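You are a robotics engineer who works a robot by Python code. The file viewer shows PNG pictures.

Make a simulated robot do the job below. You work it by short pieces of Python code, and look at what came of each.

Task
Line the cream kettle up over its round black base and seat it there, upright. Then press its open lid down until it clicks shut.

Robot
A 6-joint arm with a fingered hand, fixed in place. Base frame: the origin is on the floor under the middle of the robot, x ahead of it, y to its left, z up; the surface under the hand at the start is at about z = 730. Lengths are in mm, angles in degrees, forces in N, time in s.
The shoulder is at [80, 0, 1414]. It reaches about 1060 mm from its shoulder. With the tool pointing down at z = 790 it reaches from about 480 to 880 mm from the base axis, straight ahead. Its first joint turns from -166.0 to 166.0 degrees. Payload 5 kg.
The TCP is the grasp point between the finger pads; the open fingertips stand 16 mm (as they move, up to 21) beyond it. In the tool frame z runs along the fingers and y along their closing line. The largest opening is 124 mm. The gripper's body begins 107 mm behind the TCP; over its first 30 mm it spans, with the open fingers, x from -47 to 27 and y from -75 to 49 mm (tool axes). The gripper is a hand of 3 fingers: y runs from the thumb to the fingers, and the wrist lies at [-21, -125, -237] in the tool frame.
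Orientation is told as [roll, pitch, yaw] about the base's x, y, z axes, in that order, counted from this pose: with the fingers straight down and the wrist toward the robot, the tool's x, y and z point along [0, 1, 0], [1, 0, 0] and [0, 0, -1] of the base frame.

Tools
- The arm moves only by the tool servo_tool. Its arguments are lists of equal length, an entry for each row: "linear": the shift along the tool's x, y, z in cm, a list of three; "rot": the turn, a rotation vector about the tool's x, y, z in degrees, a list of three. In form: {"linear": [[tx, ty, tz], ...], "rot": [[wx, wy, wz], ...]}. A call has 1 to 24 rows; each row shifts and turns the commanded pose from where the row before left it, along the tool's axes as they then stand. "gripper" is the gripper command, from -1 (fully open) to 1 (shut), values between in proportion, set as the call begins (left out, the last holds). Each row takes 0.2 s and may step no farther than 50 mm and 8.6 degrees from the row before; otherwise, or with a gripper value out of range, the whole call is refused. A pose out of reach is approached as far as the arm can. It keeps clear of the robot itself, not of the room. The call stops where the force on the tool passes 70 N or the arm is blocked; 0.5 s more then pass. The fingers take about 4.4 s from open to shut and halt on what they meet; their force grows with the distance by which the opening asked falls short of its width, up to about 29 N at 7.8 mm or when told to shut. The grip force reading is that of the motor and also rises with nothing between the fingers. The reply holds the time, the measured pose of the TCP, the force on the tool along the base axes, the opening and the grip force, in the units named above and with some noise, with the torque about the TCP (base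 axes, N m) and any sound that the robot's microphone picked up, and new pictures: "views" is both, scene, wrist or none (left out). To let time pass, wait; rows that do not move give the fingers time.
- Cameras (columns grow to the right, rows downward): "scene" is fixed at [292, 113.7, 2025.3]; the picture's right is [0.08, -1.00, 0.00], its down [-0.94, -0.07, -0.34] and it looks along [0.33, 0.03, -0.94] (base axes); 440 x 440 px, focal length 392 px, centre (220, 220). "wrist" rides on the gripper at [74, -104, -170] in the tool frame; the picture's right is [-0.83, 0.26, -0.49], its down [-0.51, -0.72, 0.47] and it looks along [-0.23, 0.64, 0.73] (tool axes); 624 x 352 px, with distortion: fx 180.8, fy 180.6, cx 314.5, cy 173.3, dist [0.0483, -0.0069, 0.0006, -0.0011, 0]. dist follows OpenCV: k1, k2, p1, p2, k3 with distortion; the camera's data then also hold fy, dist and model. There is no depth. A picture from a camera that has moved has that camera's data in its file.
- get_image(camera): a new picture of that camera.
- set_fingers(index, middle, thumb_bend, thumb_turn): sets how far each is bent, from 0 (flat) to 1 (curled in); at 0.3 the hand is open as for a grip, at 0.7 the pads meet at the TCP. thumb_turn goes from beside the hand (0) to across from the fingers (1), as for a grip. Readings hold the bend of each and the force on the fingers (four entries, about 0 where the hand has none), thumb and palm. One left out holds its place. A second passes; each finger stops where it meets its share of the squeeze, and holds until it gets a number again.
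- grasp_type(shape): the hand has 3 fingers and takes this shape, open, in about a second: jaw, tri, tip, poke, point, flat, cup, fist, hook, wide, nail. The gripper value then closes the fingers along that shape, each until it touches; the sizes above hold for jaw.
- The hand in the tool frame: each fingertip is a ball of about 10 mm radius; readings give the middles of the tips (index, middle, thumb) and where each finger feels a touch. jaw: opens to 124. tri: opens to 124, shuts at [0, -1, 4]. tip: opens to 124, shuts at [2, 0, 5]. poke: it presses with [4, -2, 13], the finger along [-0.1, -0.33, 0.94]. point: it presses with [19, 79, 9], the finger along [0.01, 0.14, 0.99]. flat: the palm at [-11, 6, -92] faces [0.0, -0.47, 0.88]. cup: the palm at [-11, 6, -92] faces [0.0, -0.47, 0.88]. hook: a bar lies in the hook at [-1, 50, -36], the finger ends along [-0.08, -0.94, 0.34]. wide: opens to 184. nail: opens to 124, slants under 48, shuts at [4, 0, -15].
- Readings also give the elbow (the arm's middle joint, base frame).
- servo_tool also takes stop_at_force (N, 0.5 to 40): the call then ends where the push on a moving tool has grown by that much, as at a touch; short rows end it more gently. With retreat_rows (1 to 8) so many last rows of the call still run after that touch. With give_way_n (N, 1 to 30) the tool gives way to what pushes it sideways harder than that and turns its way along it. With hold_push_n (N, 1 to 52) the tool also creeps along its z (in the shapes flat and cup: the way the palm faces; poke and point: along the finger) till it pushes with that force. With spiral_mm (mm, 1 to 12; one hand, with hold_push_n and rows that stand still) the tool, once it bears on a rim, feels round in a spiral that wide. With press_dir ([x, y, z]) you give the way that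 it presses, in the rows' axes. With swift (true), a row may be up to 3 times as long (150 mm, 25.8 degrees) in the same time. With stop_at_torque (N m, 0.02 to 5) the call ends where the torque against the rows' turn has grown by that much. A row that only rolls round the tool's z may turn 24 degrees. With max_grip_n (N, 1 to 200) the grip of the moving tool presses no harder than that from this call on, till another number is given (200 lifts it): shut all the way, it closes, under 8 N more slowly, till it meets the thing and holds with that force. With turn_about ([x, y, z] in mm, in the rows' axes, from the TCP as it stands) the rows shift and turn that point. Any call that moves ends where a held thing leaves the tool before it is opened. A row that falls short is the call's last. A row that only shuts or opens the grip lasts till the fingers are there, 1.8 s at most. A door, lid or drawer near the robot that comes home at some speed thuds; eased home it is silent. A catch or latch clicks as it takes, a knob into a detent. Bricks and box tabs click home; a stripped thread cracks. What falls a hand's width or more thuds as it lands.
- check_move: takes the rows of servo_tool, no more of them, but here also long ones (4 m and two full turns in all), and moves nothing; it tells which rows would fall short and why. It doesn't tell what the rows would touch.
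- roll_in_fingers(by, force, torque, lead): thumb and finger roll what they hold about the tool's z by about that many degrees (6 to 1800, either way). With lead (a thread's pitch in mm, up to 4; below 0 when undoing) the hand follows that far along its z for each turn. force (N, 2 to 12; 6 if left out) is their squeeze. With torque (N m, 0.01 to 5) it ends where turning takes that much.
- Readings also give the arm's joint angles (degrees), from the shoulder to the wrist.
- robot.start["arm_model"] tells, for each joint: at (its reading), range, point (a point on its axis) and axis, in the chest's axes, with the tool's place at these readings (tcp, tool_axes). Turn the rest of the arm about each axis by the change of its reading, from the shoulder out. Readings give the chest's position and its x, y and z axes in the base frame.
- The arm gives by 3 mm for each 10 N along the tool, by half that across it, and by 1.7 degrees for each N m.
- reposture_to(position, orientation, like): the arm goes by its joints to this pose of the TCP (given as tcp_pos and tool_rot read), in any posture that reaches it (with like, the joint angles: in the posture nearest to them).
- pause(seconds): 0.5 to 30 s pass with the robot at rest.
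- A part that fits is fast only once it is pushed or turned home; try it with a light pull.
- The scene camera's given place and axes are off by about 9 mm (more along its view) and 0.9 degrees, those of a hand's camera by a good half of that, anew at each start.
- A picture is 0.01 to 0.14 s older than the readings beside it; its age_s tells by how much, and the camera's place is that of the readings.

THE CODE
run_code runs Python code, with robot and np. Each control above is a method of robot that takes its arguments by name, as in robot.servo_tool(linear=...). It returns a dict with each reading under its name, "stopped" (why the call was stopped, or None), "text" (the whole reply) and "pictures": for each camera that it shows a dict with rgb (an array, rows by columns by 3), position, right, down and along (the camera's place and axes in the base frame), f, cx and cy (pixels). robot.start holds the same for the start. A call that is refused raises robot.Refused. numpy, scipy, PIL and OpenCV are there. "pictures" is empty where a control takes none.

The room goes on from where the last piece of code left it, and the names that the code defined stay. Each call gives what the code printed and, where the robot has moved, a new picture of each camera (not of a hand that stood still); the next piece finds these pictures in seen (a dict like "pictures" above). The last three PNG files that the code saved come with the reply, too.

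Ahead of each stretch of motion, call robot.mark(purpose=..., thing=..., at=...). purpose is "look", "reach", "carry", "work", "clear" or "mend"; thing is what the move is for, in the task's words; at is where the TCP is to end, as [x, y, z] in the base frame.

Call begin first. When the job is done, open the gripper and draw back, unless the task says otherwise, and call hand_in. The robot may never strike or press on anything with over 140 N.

Request:
begin()

```text
The code runs in /workdir/runs/start0.
t: 0.0
tcp_pos: [721.2, -288.5, 1132.6]
tool_rot: [0.1, 0.0, -0.1]
contact_force: [-0.4, 0.1, 0.3]
ft_torque: [0.02, 0.0, 0.03]
opening: 123.8
finger_force: 0.1
shape: jaw
bend: [0.3, 0.3, 0.3, 0.97]
finger forces: [0.1, 0.1, 0.0, 0.0, 0.0, 0.1]
fingertips: [[8.7, 71.3, 3.5], [-16.2, 71.8, 5.6], [-0.4, -72.3, 2.5]]
joint angles: [30.9, 43.3, 0.0, 91.6, 18.4, -101.4, -21.8]
elbow: [347.2, -158.0, 1136.5]
chest position: [-0.6, -0.4, 1413.9]
chest axes: [[1.0, 0.0, 0.0], [0.0, 1.0, 0.0], [0.0, 0.0, 1.0]]
at 0 s; pictures: scene, wrist
```

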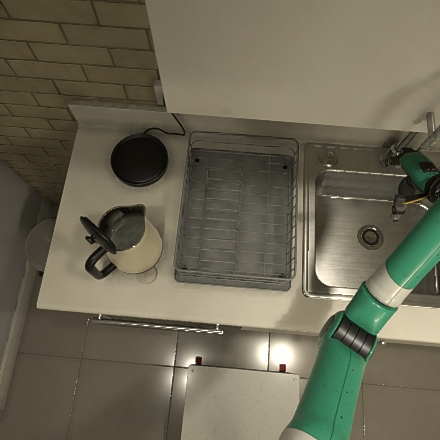

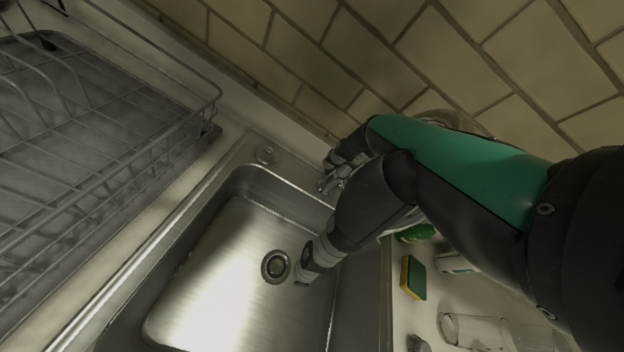

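```python
from PIL import Image
import cv2
s=robot.start
for k,v in s.items():
    if k not in('pictures','text'): print(k,v)
for c,p in s['pictures'].items():
    print(c,{k:v for k,v in p.items() if k!='rgb'})
ims=[robot.get_image(camera='scene') for i in range(8)]
print(ims[0].keys())
```

```text
stopped None
t 0.0
tcp_pos [721.2, -288.5, 1132.6]
tool_rot [0.1, 0.0, -0.1]
contact_force [-0.4, 0.1, 0.3]
ft_torque [0.02, 0.0, 0.03]
opening 123.8
finger_force 0.1
shape jaw
bend [0.3, 0.3, 0.3, 0.97]
finger forces [0.1, 0.1, 0.0, 0.0, 0.0, 0.1]
fingertips [[8.7, 71.3, 3.5], [-16.2, 71.8, 5.6], [-0.4, -72.3, 2.5]]
joint angles [30.9, 43.3, 0.0, 91.6, 18.4, -101.4, -21.8]
elbow [347.2, -158.0, 1136.5]
chest position [-0.6, -0.4, 1413.9]
chest axes [[1.0, 0.0, 0.0], [0.0, 1.0, 0.0], [0.0, 0.0, 1.0]]
arm_model {'at': [30.91, 43.25, 0.0, 91.58, 18.37, -101.36, -21.81], 'range': [[-164.0, 164.0], [-66.0, 124.0], [0.0, 0.0], [2.0, 147.0], [-164.0, 164.0], [-115.0, 55.0], [-172.0, 172.0]], 'point': [[80.0, 0.1, 106.9], [80.0, 0.1, 0.2], [153.2, -43.8, -90.5], [348.7, -160.8, -274.9], [444.3, -218.1, -219.9], [596.6, -309.2, -43.5], [638.7, -309.2, -99.4]], 'axis': [[0.0, 0.0, -1.0], [-0.5136, -0.858, 0.0], [0.0, 0.0, 0.0], [-0.5136, -0.858, 0.0], [0.6084, -0.3642, 0.7051], [-0.2967, -0.9284, -0.2235], [0.6018, -0.0001, -0.7986]], 'slides': [False, False, False, False, False, False, False], 'tcp': [721.4, -287.9, -281.0], 'tool_axes': [[0.0001, 1.0, -0.0001], [1.0, -0.0001, 0.0], [0.0, -0.0001, -1.0]]}
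scene {'position': array([ 292. ,  113.7, 2025.3]), 'right': array([ 0.0766, -0.9971,  0.    ]), 'down': array([-0.9394, -0.0722, -0.3351]), 'along': array([ 0.3341,  0.0257, -0.9422]), 'f': 392.4, 'cx': 220.0, 'cy': 220.0, 'age_s': 0.094}
wrist {'position': array([ 616.3, -215.2, 1302.3]), 'right': array([ 0.2618, -0.8303,  0.492 ]), 'down': array([-0.7215, -0.507 , -0.4716]), 'along': array([ 0.641 , -0.2315, -0.7318]), 'f': 180.8, 'cx': 314.5, 'cy': 173.3, 'fy': 180.6, 'dist': array([ 0.0483, -0.0069,  0.0006, -0.0011,  0.    ]), 'model': 'radial', 'age_s': 0.033}
dict_keys(['stopped', 'text', 'taken', 'pictures'])
at 0 s; pictures: none, as the robot has not moved
```

```python
def avg(cam,n=12):
    ps=[robot.get_image(camera=cam)['pictures'][cam] for i in range(n)]
    p=dict(ps[-1]); p['rgb']=np.mean([q['rgb'].astype(float) for q in ps],0)
    return p
def crop(p,box,sc,name,gamma=1.0,grid=None):
    a=p['rgb'] if isinstance(p,dict) else p
    a=255*(np.clip(a,0,255)/255.)**gamma
    x0,y0,x1,y1=box
    c=cv2.resize(a[y0:y1,x0:x1].astype(np.float32),None,fx=sc,fy=sc,interpolation=cv2.INTER_CUBIC)
    c=np.ascontiguousarray(np.clip(c,0,255).astype(np.uint8))
    if grid:
        for x in range((x0//grid+1)*grid,x1,grid):
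            X=int((x-x0+.5)*sc); cv2.line(c,(X,0),(X,8),(255,0,0),1); cv2.putText(c,str(x),(X-10,20),0,0.4,(255,0,0),1)
            for y in range((y0//grid+1)*grid,y1,grid):
                Y=int((y-y0+.5)*sc); cv2.circle(c,(X,Y),1,(255,0,0),-1)
        for y in range((y0//grid+1)*grid,y1,grid):
            Y=int((y-y0+.5)*sc); cv2.line(c,(0,Y),(8,Y),(255,0,0),1); cv2.putText(c,str(y),(10,Y+4),0,0.4,(255,0,0),1)
    if name: Image.fromarray(c).save(name)
    return c
S0=avg('scene',16); W0=avg('wrist',8)
crop(S0,(70,190,180,300),9,'k.png',0.65,10)
crop(S0,(95,105,195,205),9,'b.png',0.55,10)
crop(S0,(0,0,440,440),2.3,'s.png',0.8)
```

```text
at 0 s; pictures: k.png, b.png, s.png
```

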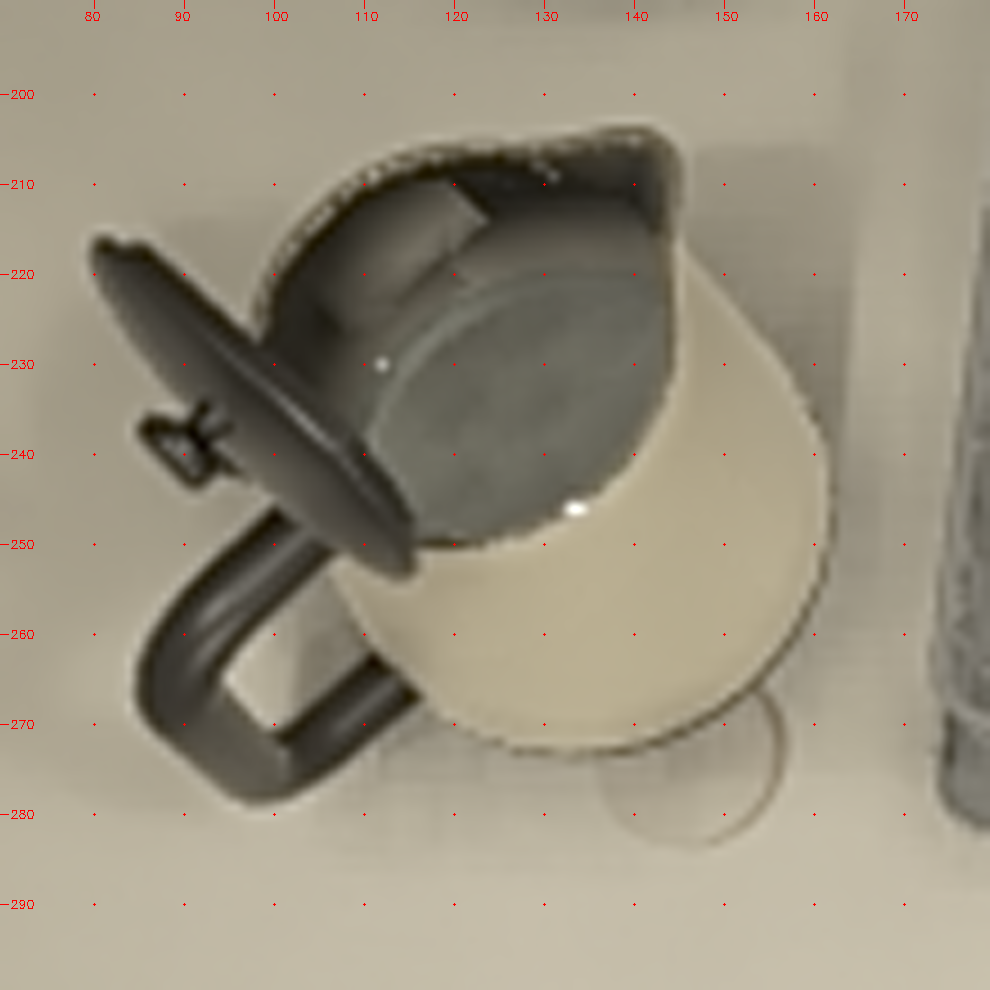

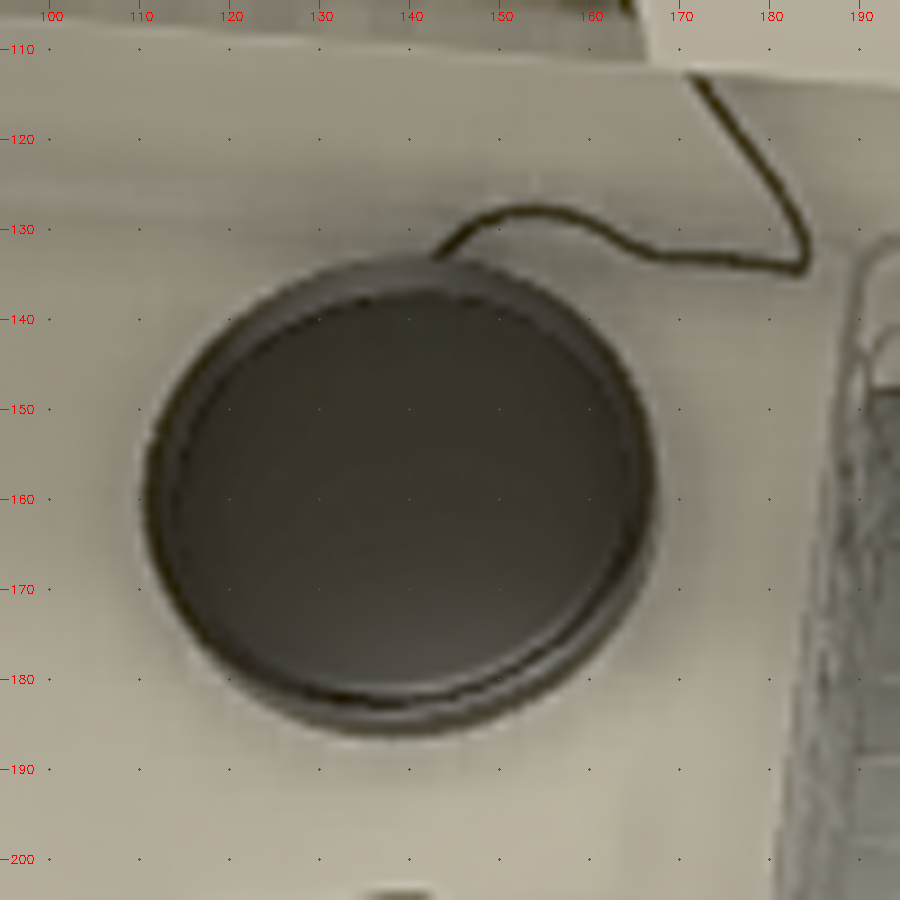

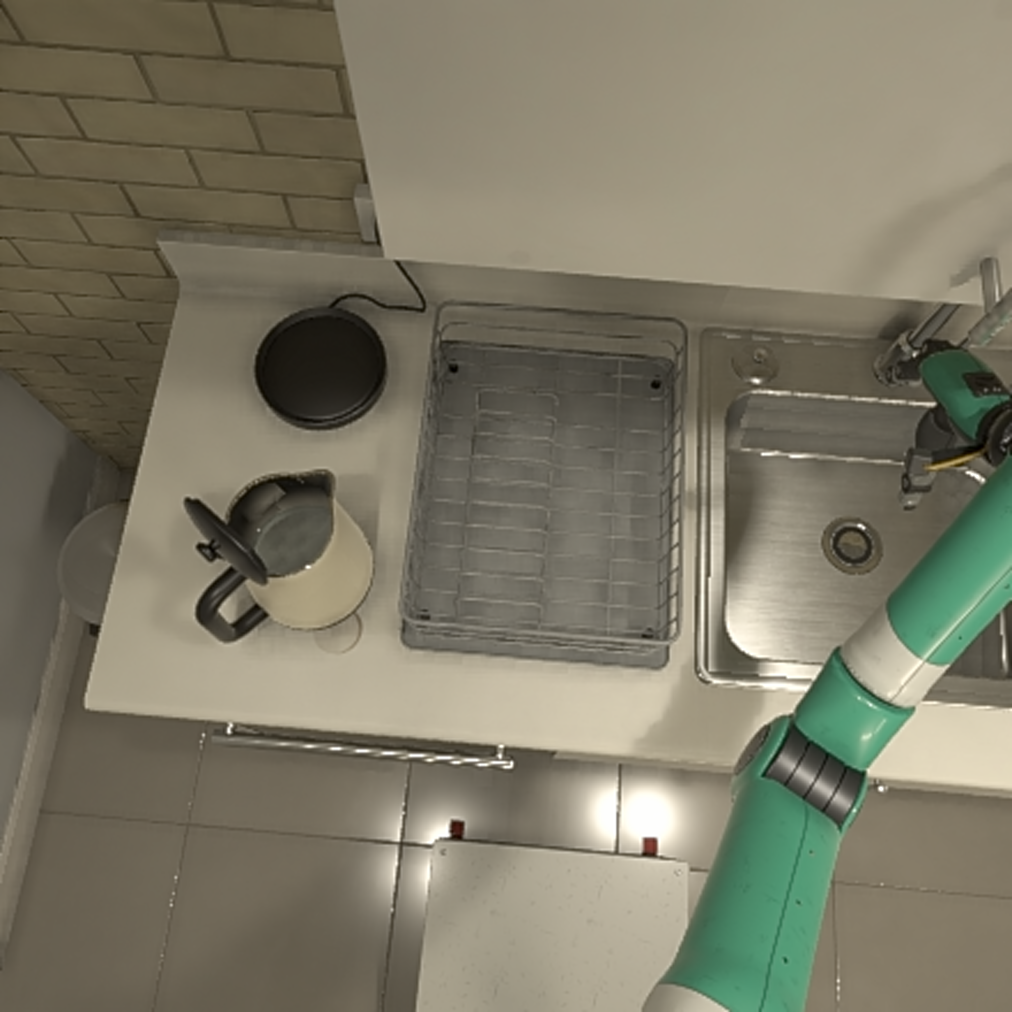

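```python
crop(W0,(0,0,340,352),3,'w.png',0.6,20)
crop(S0,(260,110,440,310),5,'s.png',0.8,10)
crop(W0,(280,60,624,352),3,'w2.png',0.6,20)
```

```text
at 0 s; pictures: w.png, s.png, w2.png
```

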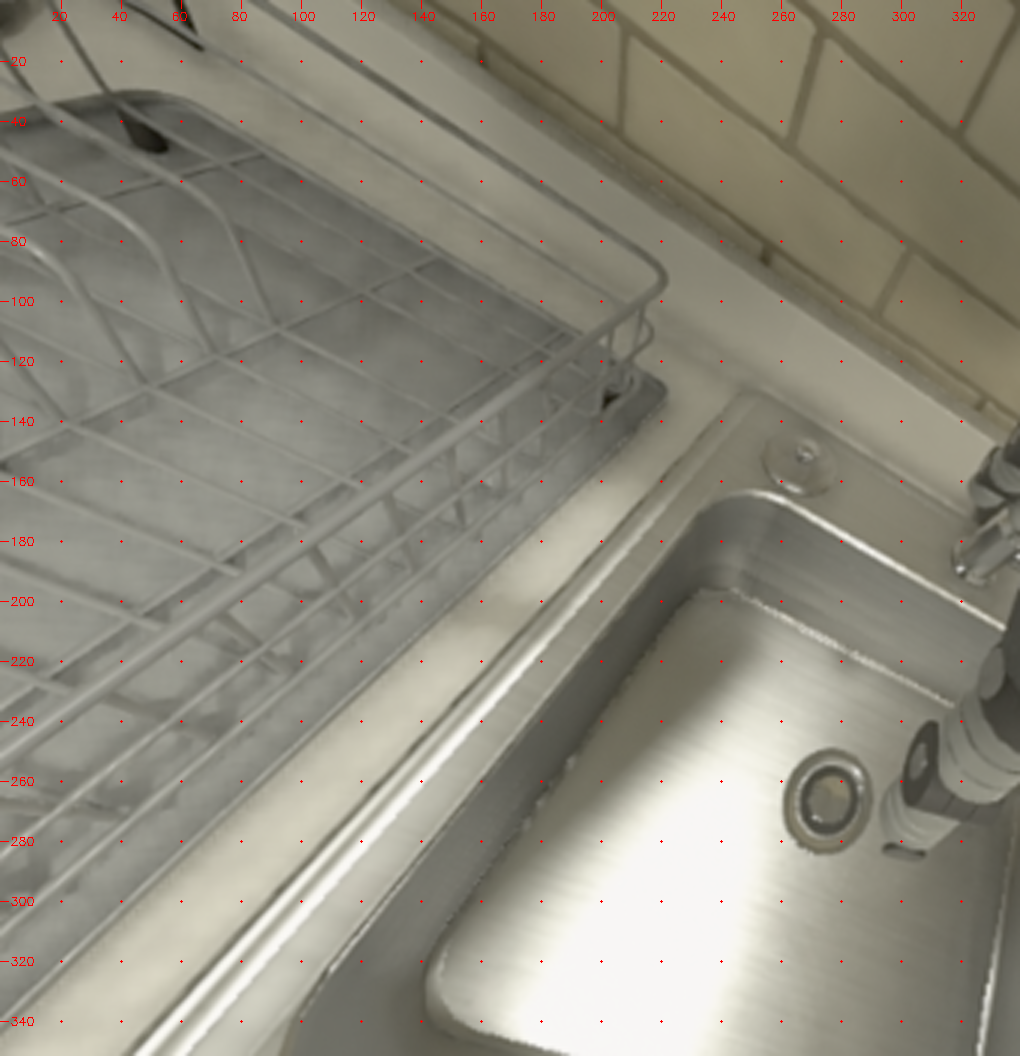

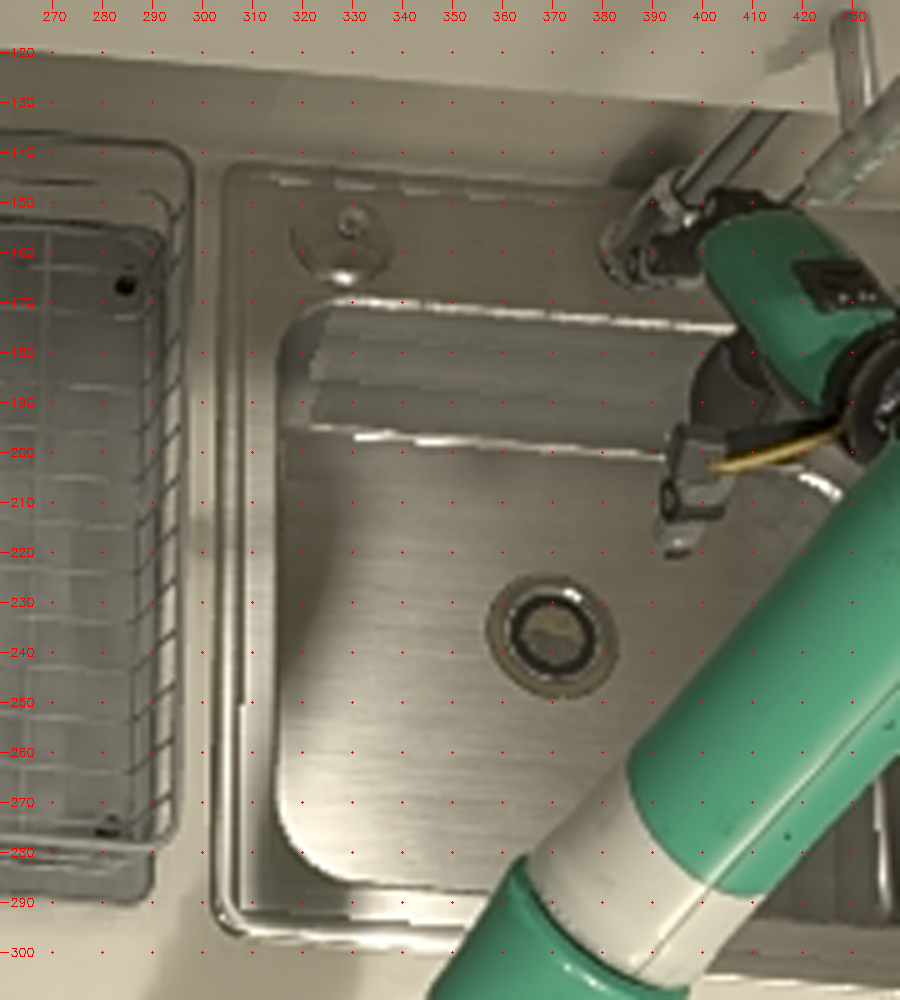

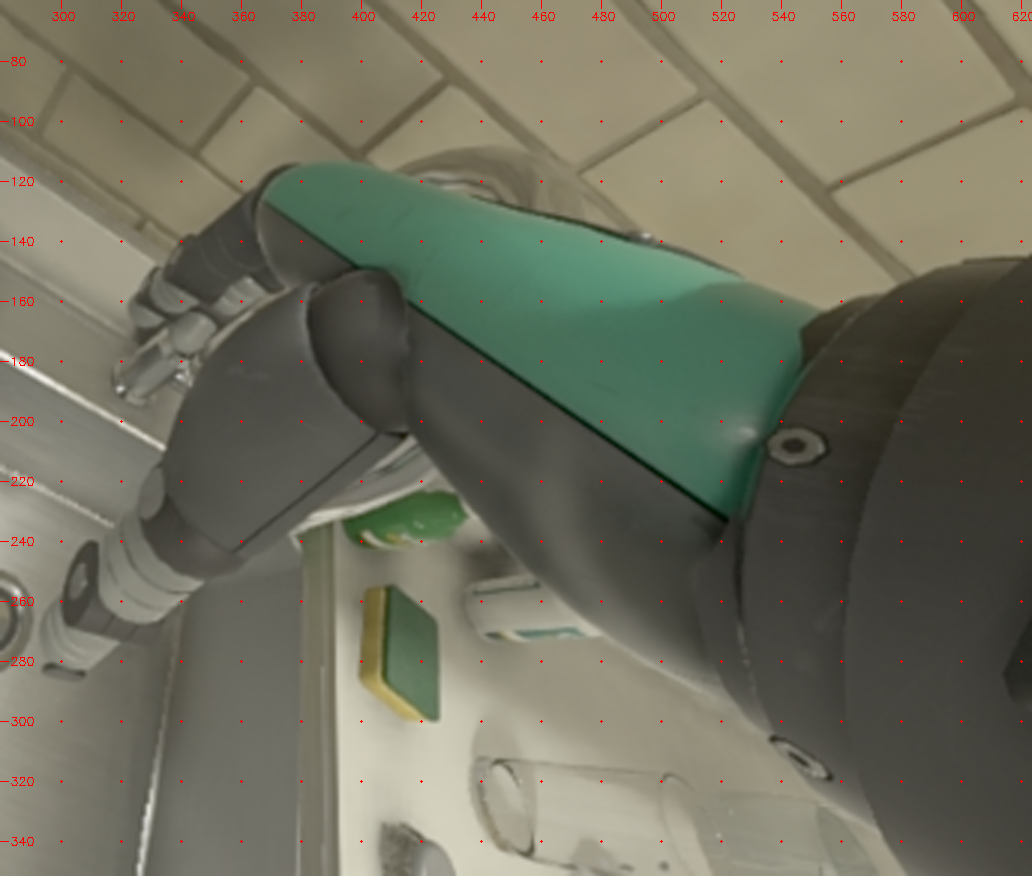

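```python
np.set_printoptions(precision=2,suppress=True)
def camR(p):
    M=np.array([p['right'],p['down'],p['along']]).T
    return M
def ray(p,uv):
    uv=np.array(uv,float).reshape(-1,2)
    K=np.array([[p['f'],0,p['cx']],[0,p.get('fy',p['f']),p['cy']],[0,0,1]])
    d=np.array(p.get('dist',np.zeros(5)),float)
    n=cv2.undistortPointsIter(uv.reshape(-1,1,2),K,d,None,None,(3,100,1e-9)).reshape(-1,2) if hasattr(cv2,'undistortPointsIter') else cv2.undistortPoints(uv.reshape(-1,1,2),K,d).reshape(-1,2)
    r=np.c_[n,np.ones(len(n))]@camR(p).T
    r/=np.linalg.norm(r,axis=1)[:,None]
    return r
def proj(p,X):
    X=np.array(X,float).reshape(-1,3)
    c=(X-p['position'])@camR(p)
    x=c[:,0]/c[:,2];y=c[:,1]/c[:,2]
    d=p.get('dist',np.zeros(5)); r2=x*x+y*y
    g=1+d[0]*r2+d[1]*r2*r2+d[4]*r2**3
    xd=x*g+2*d[2]*x*y+d[3]*(r2+2*x*x); yd=y*g+d[2]*(r2+2*y*y)+2*d[3]*x*y
    return np.c_[xd*p['f']+p['cx'],yd*p.get('fy',p['f'])+p['cy']]
def onz(p,uv,z):
    r=ray(p,uv); t=(z-p['position'][2])/r[:,2]
    return p['position']+r*t[:,None]
def tri(obs):
    A=np.zeros((3,3));b=np.zeros(3)
    for p,uv in obs:
        r=ray(p,uv)[0];M=np.eye(3)-np.outer(r,r);A+=M;b+=M@p['position']
    X=np.linalg.solve(A,b)
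    return X,[ (proj(p,X)[0]-uv).round(1) for p,uv in obs]
for n,a,b in [('drain',(370,236.7),(275.5,266.5)),('plugtop',(330,153.7),(268,151)),('plug',(327.5,158),(266,154)),('foot',(284.5,166.7),(203,133)),('foot2',(197.3,160.5),(51,47)),('sinkc',(304.5,142.5),(249,129.5)),('cord',(183.8,134.5),(67,16)),('thumb',(395,218),(301,281))]:
    print(n,tri([(S0,a),(W0,b)]))
print(proj(S0,[721-72.3,-288.9,1130]),proj(W0,[721-72.3,-288.9,1130]))
```

```text
drain (array([ 743.51, -391.73,  685.12]), [array([0.9, 0.5]), array([-0.6, -1. ])])
plugtop (array([ 944.11, -192.93,  904.81]), [array([ 0.3, -0.3]), array([-0.5,  0.2])])
plug (array([ 939.3 , -190.59,  890.4 ]), [array([ 0.9, -1.2]), array([-1.6,  0.8])])
foot (array([891.78, -48.73, 898.49]), [array([ 0.4, -1. ]), array([-1.2,  0.9])])
foot2 (array([890.51, 232.27, 901.95]), [array([ 0.2, -1. ]), array([-1.6,  1. ])])
sinkc (array([ 992.88, -115.32,  883.89]), [array([ 0.4, -0.6]), array([-0.7,  0.4])])
cord (array([977.45, 285.19, 906.91]), [array([ 0.1, -0.3]), array([-0.5,  0.3])])
thumb (array([ 649.77, -290.9 , 1124.88]), [array([ 1.6, -0.1]), array([-3.6, -1.2])])
[[396.66 217.53]] [[297.5  280.04]]
at 0 s; pictures: none, as the robot has not moved
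```

```python
from scipy.optimize import least_squares
from scipy.spatial.transform import Rotation as Rot, Slerp
def fitc(P):
    P=P[:,:2]
    r=least_squares(lambda q:np.linalg.norm(P-q[:2],axis=1)-q[2],np.r_[P.mean(0),70]); return r.x,np.abs(r.fun).max()
def K(x,y): return (x/9+70-.5,y/9+190-.5)
def B(x,y): return (x/9+95-.5,y/9+105-.5)
basetop=[B(143,500),B(200,345),B(300,278),B(410,255),B(560,298),B(640,400),B(190,635)]
basebot=[B(400,739),B(520,712),B(610,640),B(300,720),B(650,560)]
for z in (900,920,930): print('base top',z,fitc(onz(S0,basetop,z)))
print('base bot',fitc(onz(S0,basebot,900)))
kb=[K(835,500),K(810,615),K(750,693),K(660,745),K(570,758),K(480,740)]
print('k bottom',fitc(onz(S0,kb,905)))
kt=[K(253,310),K(290,230),K(360,170),K(430,146),K(675,370),K(640,455),K(575,510),K(480,545)]
for z in (1050,1070,1090,1110): print('k top',z,fitc(onz(S0,kt,z)))
for z in (1050,1070,1090):
    print(z,'spout',onz(S0,K(665,135),z),'h root',onz(S0,K(305,530),z),'h corner',onz(S0,K(180,680),z))
for z in (930,950,970):
    print(z,'h low root',onz(S0,K(395,678),z),'corner',onz(S0,K(265,770),z))
print('counter',onz(S0,[(37,308),(78,128),(310,332)],900))
print('splash top',onz(S0,[(69,105),(165,113)],1000))
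for z in (1350,1400,1450): print('cab',z,onz(S0,[(166.5,112),(420,132)],z))
print('rack top',tri([(S0,(296,140)),(W0,(221,91))]))
print('rack', onz(S0,[(190,132),(174,270)],1010))
```

```text
base top 900 (array([884.17, 422.93,  91.78]), np.float64(1.4357595287214764))
base top 920 (array([873.65, 417.44,  90.15]), np.float64(1.410241719984171))
base top 930 (array([868.38, 414.69,  89.33]), np.float64(1.3974828148961507))
base bot (array([867.71, 413.32,  85.75]), np.float64(0.20911777600171888))
k bottom (array([584.54, 386.87,  79.29]), np.float64(0.34319649946331765))
k top 1050 (array([597.99, 397.42,  63.17]), np.float64(1.0083956397237372))
k top 1070 (array([591.72, 391.6 ,  61.87]), np.float64(0.9877169641709145))
k top 1090 (array([585.44, 385.78,  60.58]), np.float64(0.967038288102799))
k top 1110 (array([579.17, 379.96,  59.28]), np.float64(0.9463596118699797))
1050 spout [[ 666.02  348.06 1050.  ]] h root [[ 537.6   433.39 1050.  ]] h corner [[ 491.66  460.8  1050.  ]]
1070 spout [[ 658.35  343.25 1070.  ]] h root [[ 532.57  426.84 1070.  ]] h corner [[ 487.57  453.68 1070.  ]]
1090 spout [[ 650.68  338.45 1090.  ]] h root [[ 527.53  420.28 1090.  ]] h corner [[ 483.47  446.57 1090.  ]]
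930 h low root [[522.08 435.82 930.  ]] corner [[489.83 471.53 930.  ]]
950 h low root [[517.87 429.94 950.  ]] corner [[486.21 465.   950.  ]]
970 h low root [[513.67 424.05 970.  ]] corner [[482.6  458.47 970.  ]]
counter [[ 389.01  638.57  900.  ]
 [ 978.19  639.39  900.  ]
 [ 382.58 -128.74  900.  ]]
splash top [[ 996.51  636.75 1000.  ]
 [ 990.36  336.81 1000.  ]]
cab 1350 [[ 754.56  257.91 1350.  ]
 [ 746.7  -249.49 1350.  ]]
cab 1400 [[ 720.31  247.24 1400.  ]
 [ 713.03 -222.6  1400.  ]]
cab 1450 [[ 686.06  236.56 1450.  ]
 [ 679.37 -195.71 1450.  ]]
rack top (array([ 915.83,  -63.28, 1021.29]), [array([ 0.5, -0.8]), array([-1.3,  0.6])])
rack [[ 923.06  252.02 1010.  ]
 [ 503.76  251.2  1010.  ]]
at 0 s; pictures: none, as the robot has not moved
```

```python
AM=robot.start['arm_model']; CH=np.array([0,0,1414.])
R0=np.array([[0,1,0],[1,0,0],[0,0,-1.]]).T
def Rrpy(r): return Rot.from_euler('xyz',r,degrees=True).as_matrix()@R0
def rpyR(R): return Rot.from_matrix(R@R0.T).as_euler('xyz',degrees=True)
def fk(q):
    R=np.eye(3);t=np.zeros(3);pts=[]
    for i in range(7):
        a=np.array(AM['axis'][i]);p=np.array(AM['point'][i]); pts.append(R@p+t+CH)
        if np.linalg.norm(a)<.5: continue
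        Ri=Rot.from_rotvec(a/np.linalg.norm(a)*np.radians(q[i]-AM['at'][i])).as_matrix()
        t=t+R@(p-Ri@p);R=R@Ri
    return R@np.array(AM['tcp'])+t+CH,R@np.array(AM['tool_axes']).T,pts
IDX=[0,1,3,4,5,6]
def ik(p,R,q0):
    def f(x):
        q=np.zeros(7);q[IDX]=x;pp,RR,_=fk(q)
        return np.r_[pp-p,300*Rot.from_matrix(RR@R.T).as_rotvec()]
    rg=np.array(AM['range'])[IDX]
    r=least_squares(f,np.clip(np.array(q0)[IDX],rg[:,0]+.01,rg[:,1]-.01),bounds=(rg[:,0],rg[:,1]))
    q=np.zeros(7);q[IDX]=r.x;return q,np.linalg.norm(r.fun)
def Rside(phi,th):
    f,t=np.radians([phi,th]);z=np.array([np.cos(f)*np.cos(t),np.sin(f)*np.cos(t),-np.sin(t)]);y=np.array([np.sin(f),-np.cos(f),0])
    return np.array([np.cross(y,z),y,z]).T
def rows_from(p,R,poses):
    L=[];W=[]
    for pp,RR in poses:
        L.append((R.T@(np.array(pp)-p)/10).tolist());W.append(Rot.from_matrix(R.T@RR).as_rotvec(degrees=True).tolist());p=np.array(pp,float);R=RR
    return dict(linear=L,rot=W)
def lin(p0,Ra,p1,Rb,n,ease=True):
    s=np.arange(1,n+1)/n
    if ease: s=0.5*s+0.5*(1-np.cos(np.pi*s))/2
    sl=Slerp([0,1],Rot.from_matrix([Ra,Rb]))
    return [(np.array(p0)+(np.array(p1)-p0)*u,sl(min(u,1)).as_matrix()) for u in s]
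def show(poses,q,every=1):
    for i,(p,R) in enumerate(poses):
        q,e=ik(p,R,q);pts=fk(q)[2]
        if i%every==0 or i==len(poses)-1: print(np.round(p),'q',q[IDX].round(),'err',round(e,1),'elb',pts[3].round(),'wr',pts[5].round())
    return q
last=robot.start
def cur(): return np.array(last['tcp_pos'],float),Rrpy(last['tool_rot'])
p0,Ra=cur()
Rg=Rside(57,18);G=np.array([585,387,1030.]);pre=G-110*Rg[:,2]
path=lin(p0,Ra,[535,200,1115],Rg,10,False)+lin(np.array([535,200,1115.]),Rg,pre,Rg,2,False)+lin(pre,Rg,G,Rg,2,False)+lin(G+[0,0,60],Rg,[868,414,1090],Rg,4,False)+[(np.array([868,414,1055.]),Rg)]
show(path,last['joint angles'])
print(robot.check_move(**rows_from(p0,Ra,path))['text'])
# lid angle
for ang in (70,80,90,100):
    h=np.array([np.cos(np.radians(149)),np.sin(np.radians(149)),0]);H=np.array([585,386.5,1092])+58*h
    d=-h*np.cos(np.radians(ang))+np.array([0,0,1])*np.sin(np.radians(ang))
    print(ang,proj(S0,[H,H+58*d,H+116*d]).tolist())
fl=[(111,240),(113,232),(117,227),(125,221.5),(135,219.5)]
for z in (905,930,960,990): print(z,np.linalg.norm(onz(S0,fl,z)[:,:2]-[585,387],axis=1))
```

```text
[ 703. -240. 1131.] q [  30.   38.  100.   23. -103.  -13.] err 0.0 elb [ 329. -145. 1113.] wr [ 568. -283. 1360.]
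[ 684. -191. 1129.] q [  29.   33.  107.   26. -104.   -3.] err 0.0 elb [ 307. -126. 1088.] wr [ 538. -255. 1346.]
[ 665. -142. 1127.] q [  28.   27.  115.   30. -103.    6.] err 0.0 elb [ 280. -105. 1064.] wr [ 508. -224. 1330.]
[ 647.  -93. 1126.] q [  26.   21.  122.   32. -100.   14.] err 0.0 elb [ 249.  -81. 1042.] wr [ 478. -191. 1312.]
[ 628.  -44. 1124.] q [ 23.  15. 128.  33. -96.  22.] err 0.0 elb [ 213.  -56. 1023.] wr [ 448. -155. 1291.]
[ 609.    5. 1122.] q [ 19.   8. 133.  32. -89.  30.] err 0.0 elb [ 169.  -30. 1008.] wr [ 418. -116. 1268.]
[ 591.   53. 1120.] q [ 13.   0. 138.  30. -81.  38.] err 0.0 elb [119.  -9. 999.] wr [ 388.  -73. 1244.]
[ 572.  102. 1119.] q [  6.  -8. 141.  26. -70.  47.] err 0.0 elb [ 64.   2. 998.] wr [ 359.  -28. 1219.]
[ 554.  151. 1117.] q [ -5. -14. 142.  17. -58.  59.] err 0.0 elb [  15.   -5. 1002.] wr [ 331.   21. 1194.]
[ 535.  200. 1115.] q [-18. -19. 141.   1. -46.  78.] err 0.0 elb [ -14.  -31. 1009.] wr [ 304.   73. 1168.]
[ 532.  250. 1089.] q [-29. -18. 136. -15. -43.  93.] err 0.0 elb [  -1.  -45. 1008.] wr [ 300.  123. 1143.]
[ 528.  299. 1064.] q [-38. -16. 130. -29. -43. 106.] err 0.0 elb [  21.  -47. 1004.] wr [ 297.  172. 1117.]
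[ 557.  343. 1047.] q [-41.  -9. 122. -34. -43. 111.] err 0.0 elb [ 58. -19. 998.] wr [ 325.  216. 1100.]
[ 585.  387. 1030.] q [-44.  -3. 113. -38. -42. 116.] err 0.0 elb [ 93.  12. 998.] wr [ 354.  260. 1083.]
[ 656.  394. 1090.] q [-38.   7. 110. -26. -46. 103.] err 0.0 elb [ 152.   56. 1007.] wr [ 424.  267. 1143.]
[ 726.  400. 1090.] q [-33.  15. 100. -22. -42.  99.] err 0.0 elb [ 203.   81. 1024.] wr [ 495.  274. 1143.]
[ 797.  407. 1090.] q [-30.  24.  87. -19. -37.  97.] err 0.0 elb [ 256.  101. 1050.] wr [ 566.  280. 1143.]
[ 868.  414. 1090.] q [-27.  33.  71. -17. -30.  96.] err 0.0 elb [ 311.  119. 1089.] wr [ 637.  287. 1143.]
[ 868.  414. 1055.] q [-27.  33.  67. -20. -25.  99.] err 0.0 elb [ 308.  118. 1086.] wr [ 637.  287. 1108.]
would fall short: row 10, 11, 12, 13 (row 10: the arm would meet the robot's body; short by 19.0 mm and 3.0 degrees; another posture of the arm reaches the last pose)
fingertips at the last pose, as now bent (base frame): [[931.0, 382.0, 1061.0], [928.0, 375.0, 1037.0], [808.0, 455.0, 1053.0]]
70 [[105.26456108819123, 245.2659765008746], [104.43893317190566, 232.27428934452908], [103.5267748532241, 217.92100104162964]]
80 [[105.26456108819123, 245.2659765008746], [101.37284770276469, 235.17618839629392], [97.02230989759082, 223.89683654074577]]
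90 [[105.26456108819123, 245.2659765008746], [98.40284237602373, 238.43066869274674], [90.66819217326199, 230.72578932625132]]
100 [[105.26456108819123, 245.2659765008746], [95.63634036137263, 241.92535782697817], [84.73449301799025, 238.14284017926477]]
905 [77.63 85.02 87.08 88.83 87.3 ]
930 [68.75 74.66 76.23 78.18 78.06]
960 [58.75 62.39 63.23 65.52 67.51]
990 [49.89 50.46 50.26 53.03 57.84]
at 0 s; pictures: scene, wrist
```

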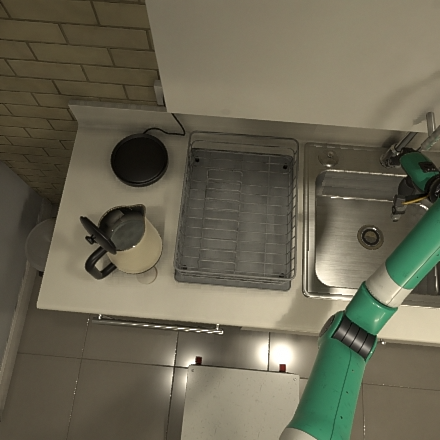

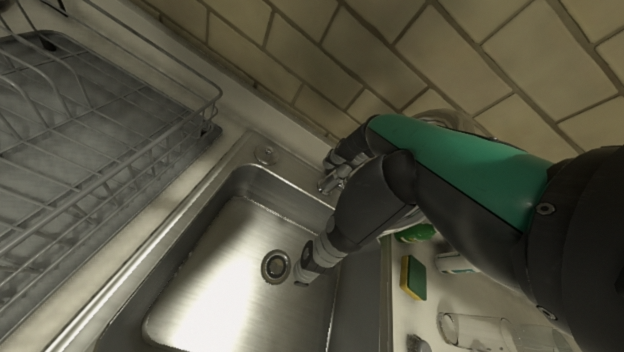

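```python
def ok(poses):
    p0,Ra=cur()
    r=robot.check_move(**rows_from(p0,Ra,poses)); return r
r=ok([(np.array([700,300,1130.]),Rg)]);print({k:v for k,v in r.items() if k!='pictures'})
for phi in (55,65,80,90):
  for th in (15,25,35):
    R=Rside(phi,th);out=[]
    for d in (0,30,60,90,120):
        P=G-d*R[:,2]
        r=ok([(np.array([700,300,1130.]),R),(P,R)])
        q,e=ik(P,R,[-40,0,0,115,-30,-45,110])
        out.append((d,'short' in r['text'].split('\n')[0] and 'would fall' in r['text'],int(q[0]),int(q[1])))
    print(phi,th,out)
```

```text
{'stopped': None, 'text': 'every row is in reach\nfingertips at the last pose, as now bent (base frame): [[762.0, 268.0, 1136.0], [760.0, 261.0, 1112.0], [640.0, 341.0, 1128.0]]', 'every row is in reach': '', 'fingertips at the last pose, as now bent (base frame)': [[762.0, 268.0, 1136.0], [760.0, 261.0, 1112.0], [640.0, 341.0, 1128.0]]}
55 15 [(0, False, -44, -3), (30, False, -43, -7), (60, False, -42, -10), (90, False, -41, -14), (120, False, -40, -18)]
55 25 [(0, False, -45, 0), (30, False, -44, -3), (60, False, -43, -6), (90, False, -42, -9), (120, False, -41, -12)]
55 35 [(0, False, -45, 3), (30, False, -44, 1), (60, False, -44, 0), (90, False, -43, -2), (120, False, -42, -3)]
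65 15 [(0, False, -37, -4), (30, False, -35, -7), (60, False, -33, -10), (90, False, -30, -14), (120, False, -26, -17)]
65 25 [(0, False, -38, -1), (30, False, -36, -4), (60, False, -34, -6), (90, False, -31, -9), (120, False, -28, -11)]
65 35 [(0, False, -39, 2), (30, False, -38, 0), (60, False, -36, -1), (90, False, -34, -2), (120, False, -31, -3)]
80 15 [(0, False, -27, -2), (30, False, -23, -4), (60, False, -19, -6), (90, False, -15, -8), (120, False, -11, -9)]
80 25 [(0, False, -28, 0), (30, False, -25, -1), (60, False, -21, -3), (90, False, -18, -4), (120, False, -13, -5)]
80 35 [(0, False, -30, 3), (30, False, -27, 2), (60, False, -24, 1), (90, False, -21, 1), (120, False, -18, 1)]
90 15 [(0, False, -21, 0), (30, False, -17, 0), (60, False, -13, -1), (90, False, -9, -1), (120, False, -5, -1)]
90 25 [(0, False, -23, 2), (30, False, -19, 2), (60, False, -15, 1), (90, False, -12, 1), (120, False, -8, 1)]
90 35 [(0, False, -25, 5), (30, False, -22, 5), (60, False, -19, 5), (90, False, -15, 5), (120, False, -12, 6)]
at 0 s; pictures: scene, wrist
```

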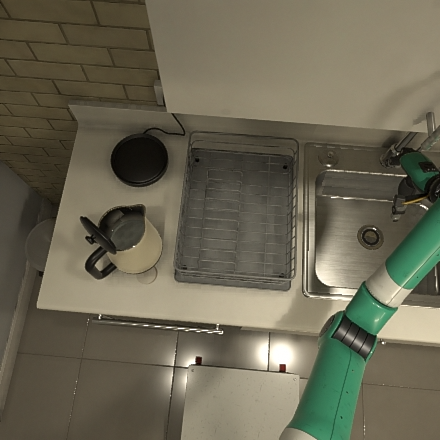

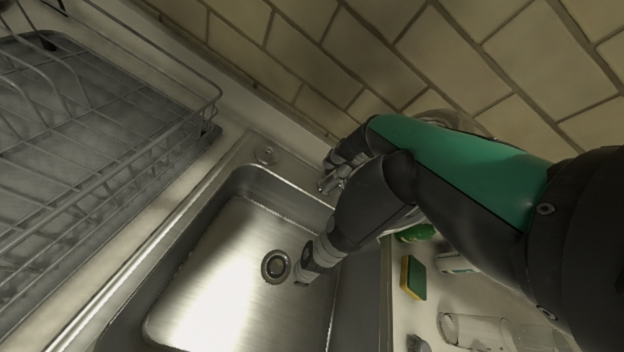

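```python
for phi,th in ((57,18),(65,20),(80,25)):
    R=Rside(phi,th)
    for d in (0,30,60,90,120):
        P=G-d*R[:,2]
        r=ok([(np.array([700,300,1130.]),R),(P,R)])
        print(phi,th,d,r['text'].split('\n')[0])
```

```text
57 18 0 every row is in reach
57 18 30 every row is in reach
57 18 60 every row is in reach
57 18 90 every row is in reach
57 18 120 every row is in reach
65 20 0 every row is in reach
65 20 30 every row is in reach
65 20 60 every row is in reach
65 20 90 every row is in reach
65 20 120 every row is in reach
80 25 0 every row is in reach
80 25 30 every row is in reach
80 25 60 every row is in reach
80 25 90 every row is in reach
80 25 120 every row is in reach
at 0 s; pictures: scene, wrist
```

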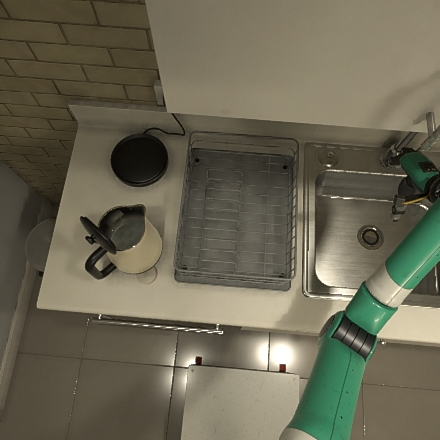

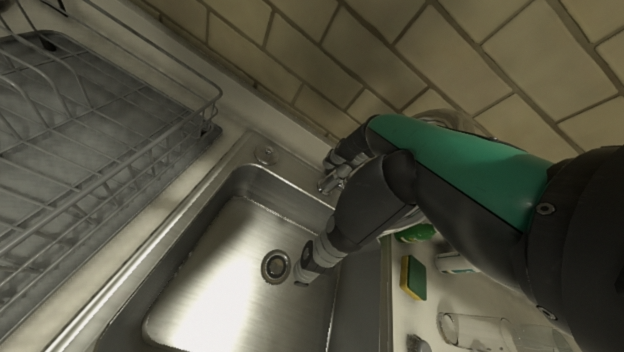

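```python
def rd(r):
    global last
    last=r
    print('t',r['t'],'stop',r['stopped'],'pos',r['tcp_pos'],'rot',r['tool_rot'],'F',r['contact_force'],'T',r['ft_torque'],'open',r['opening'],'grip',r['finger_force'])
    return r
def go(poses,start=None,**kw):
    p0,Ra=start if start else cur()
    rows=rows_from(p0,Ra,poses)
    c=robot.check_move(**rows)['text']
    if not c.startswith('every'): print(c); raise RuntimeError('not in reach')
    return rd(robot.servo_tool(**rows,**kw))
p0,Ra=cur()
P1=np.array([585,150,1120.]);R1=Rside(68,28)
path=lin(p0,Ra,P1,R1,16)
show(path,last['joint angles'],3)
robot.mark(purpose='reach',thing='cream kettle',at=[585,387,1030])
go(path)
W1=avg('wrist',10);S1=avg('scene',10)
crop(W1,(0,0,624,352),2,'w.png',0.7,20)
crop(S1,(60,170,280,370),4.5,'s.png',0.7,10)
```

```text
[ 716. -273. 1132.] q [  31.   42.   94.   20. -102.  -19.] err 0.0 elb [ 344. -156. 1132.] wr [ 589. -302. 1368.]
[ 694. -202. 1130.] q [  29.   36.  104.   25. -104.   -6.] err 0.0 elb [ 320. -132. 1100.] wr [ 557. -263. 1353.]
[ 664. -104. 1127.] q [  25.   26.  116.   32. -103.   10.] err 0.0 elb [ 278.  -94. 1059.] wr [ 511. -205. 1325.]
[ 632.    0. 1124.] q [ 19.  14. 127.  35. -95.  27.] err 0.0 elb [ 213.  -46. 1022.] wr [ 460. -132. 1284.]
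[ 604.   90. 1122.] q [ 10.   3. 134.  33. -81.  40.] err 0.0 elb [ 139.  -10. 1002.] wr [ 416.  -60. 1242.]
[ 585.  150. 1120.] q [  1.  -5. 136.  29. -69.  50.] err 0.0 elb [ 86.  -0. 997.] wr [ 387.   -7. 1213.]
t 3.6 stop None pos [584.0, 152.0, 1118.6] rot [61.9, 0.0, -21.7] F [-0.4, 0.4, 0.7] T [0.0, 0.0, 0.0] open 123.9 grip 0.1
at 4 s; pictures: scene, wrist, w.png, s.png
```

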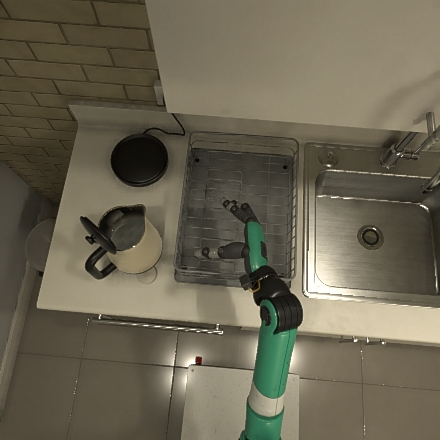

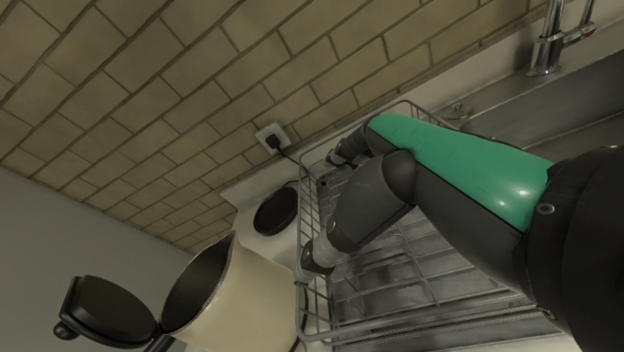

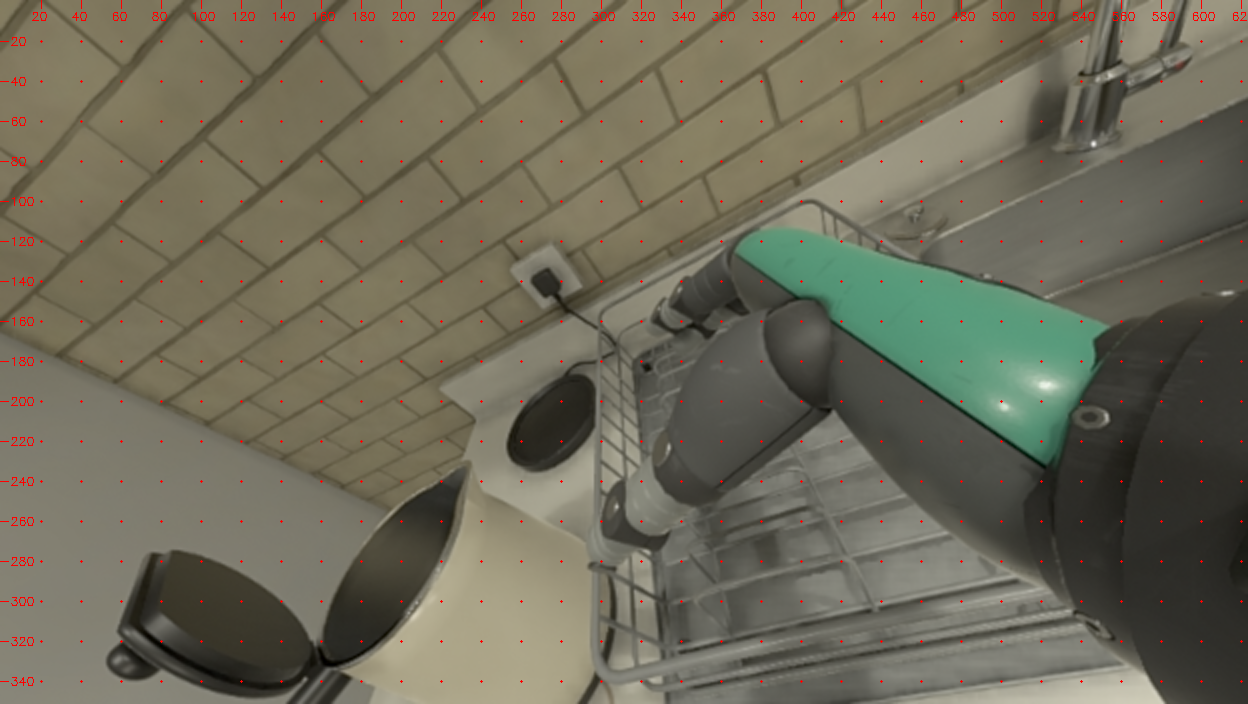

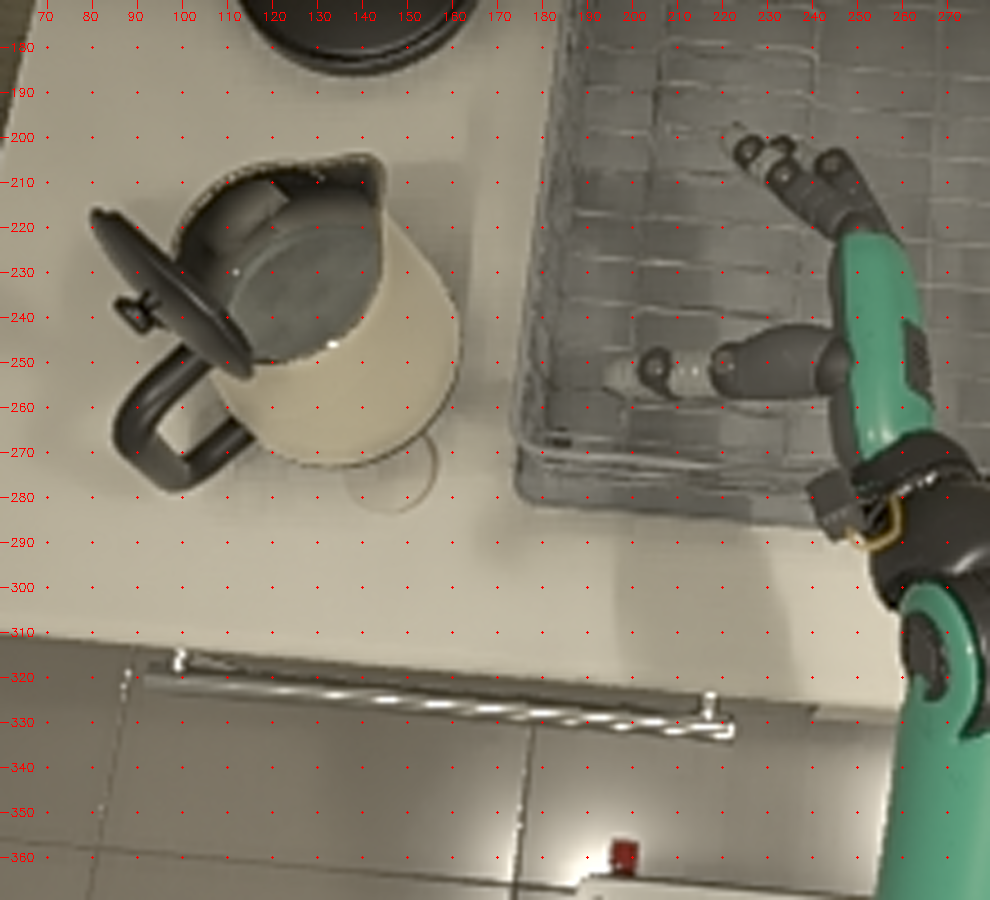

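```python
r1=dict(last)
r=rd(robot.grasp_type(shape='wide'));print(r['text'])
W2=avg('wrist',12);S2=avg('scene',12);r2=r
crop(S2,(170,170,290,310),7,'s.png',0.7,10)
crop(W2,(40,215,340,352),4.5,'w.png',0.6,10)
crop(W2,(210,110,350,250),7,'w2.png',0.6,10)
```

```text
t 4.5 stop None pos [584.2, 151.6, 1118.7] rot [61.9, 0.0, -21.7] F [0.5, -0.2, -1.4] T [0.01, -0.01, 0.02] open 183.3 grip 0.2
t: 4.5
tcp_pos: [584.2, 151.6, 1118.7]
tool_rot: [61.9, 0.0, -21.7]
contact_force: [0.5, -0.2, -1.4]
ft_torque: [0.01, -0.01, 0.02]
opening: 183.3
finger_force: 0.2
shape: wide
bend: [0.15, 0.17, 0.0, 1.0]
finger forces: [0.1, 0.0, 0.0, 0.0, 0.1, 0.0]
fingertips: [[8.9, 99.6, -17.8], [-16.1, 100.7, -17.1], [-1.5, -102.8, -18.3]]
joint angles: [1.1, -4.6, 0.0, 136.3, 28.5, -69.1, 49.5]
elbow: [83.7, 0.3, 995.4]
chest position: [-0.6, -0.3, 1413.9]
chest axes: [[1.0, 0.0, 0.0], [0.0, 1.0, 0.0], [0.0, 0.0, 1.0]]
at 5 s; pictures: scene, wrist, s.png, w.png, w2.png
```

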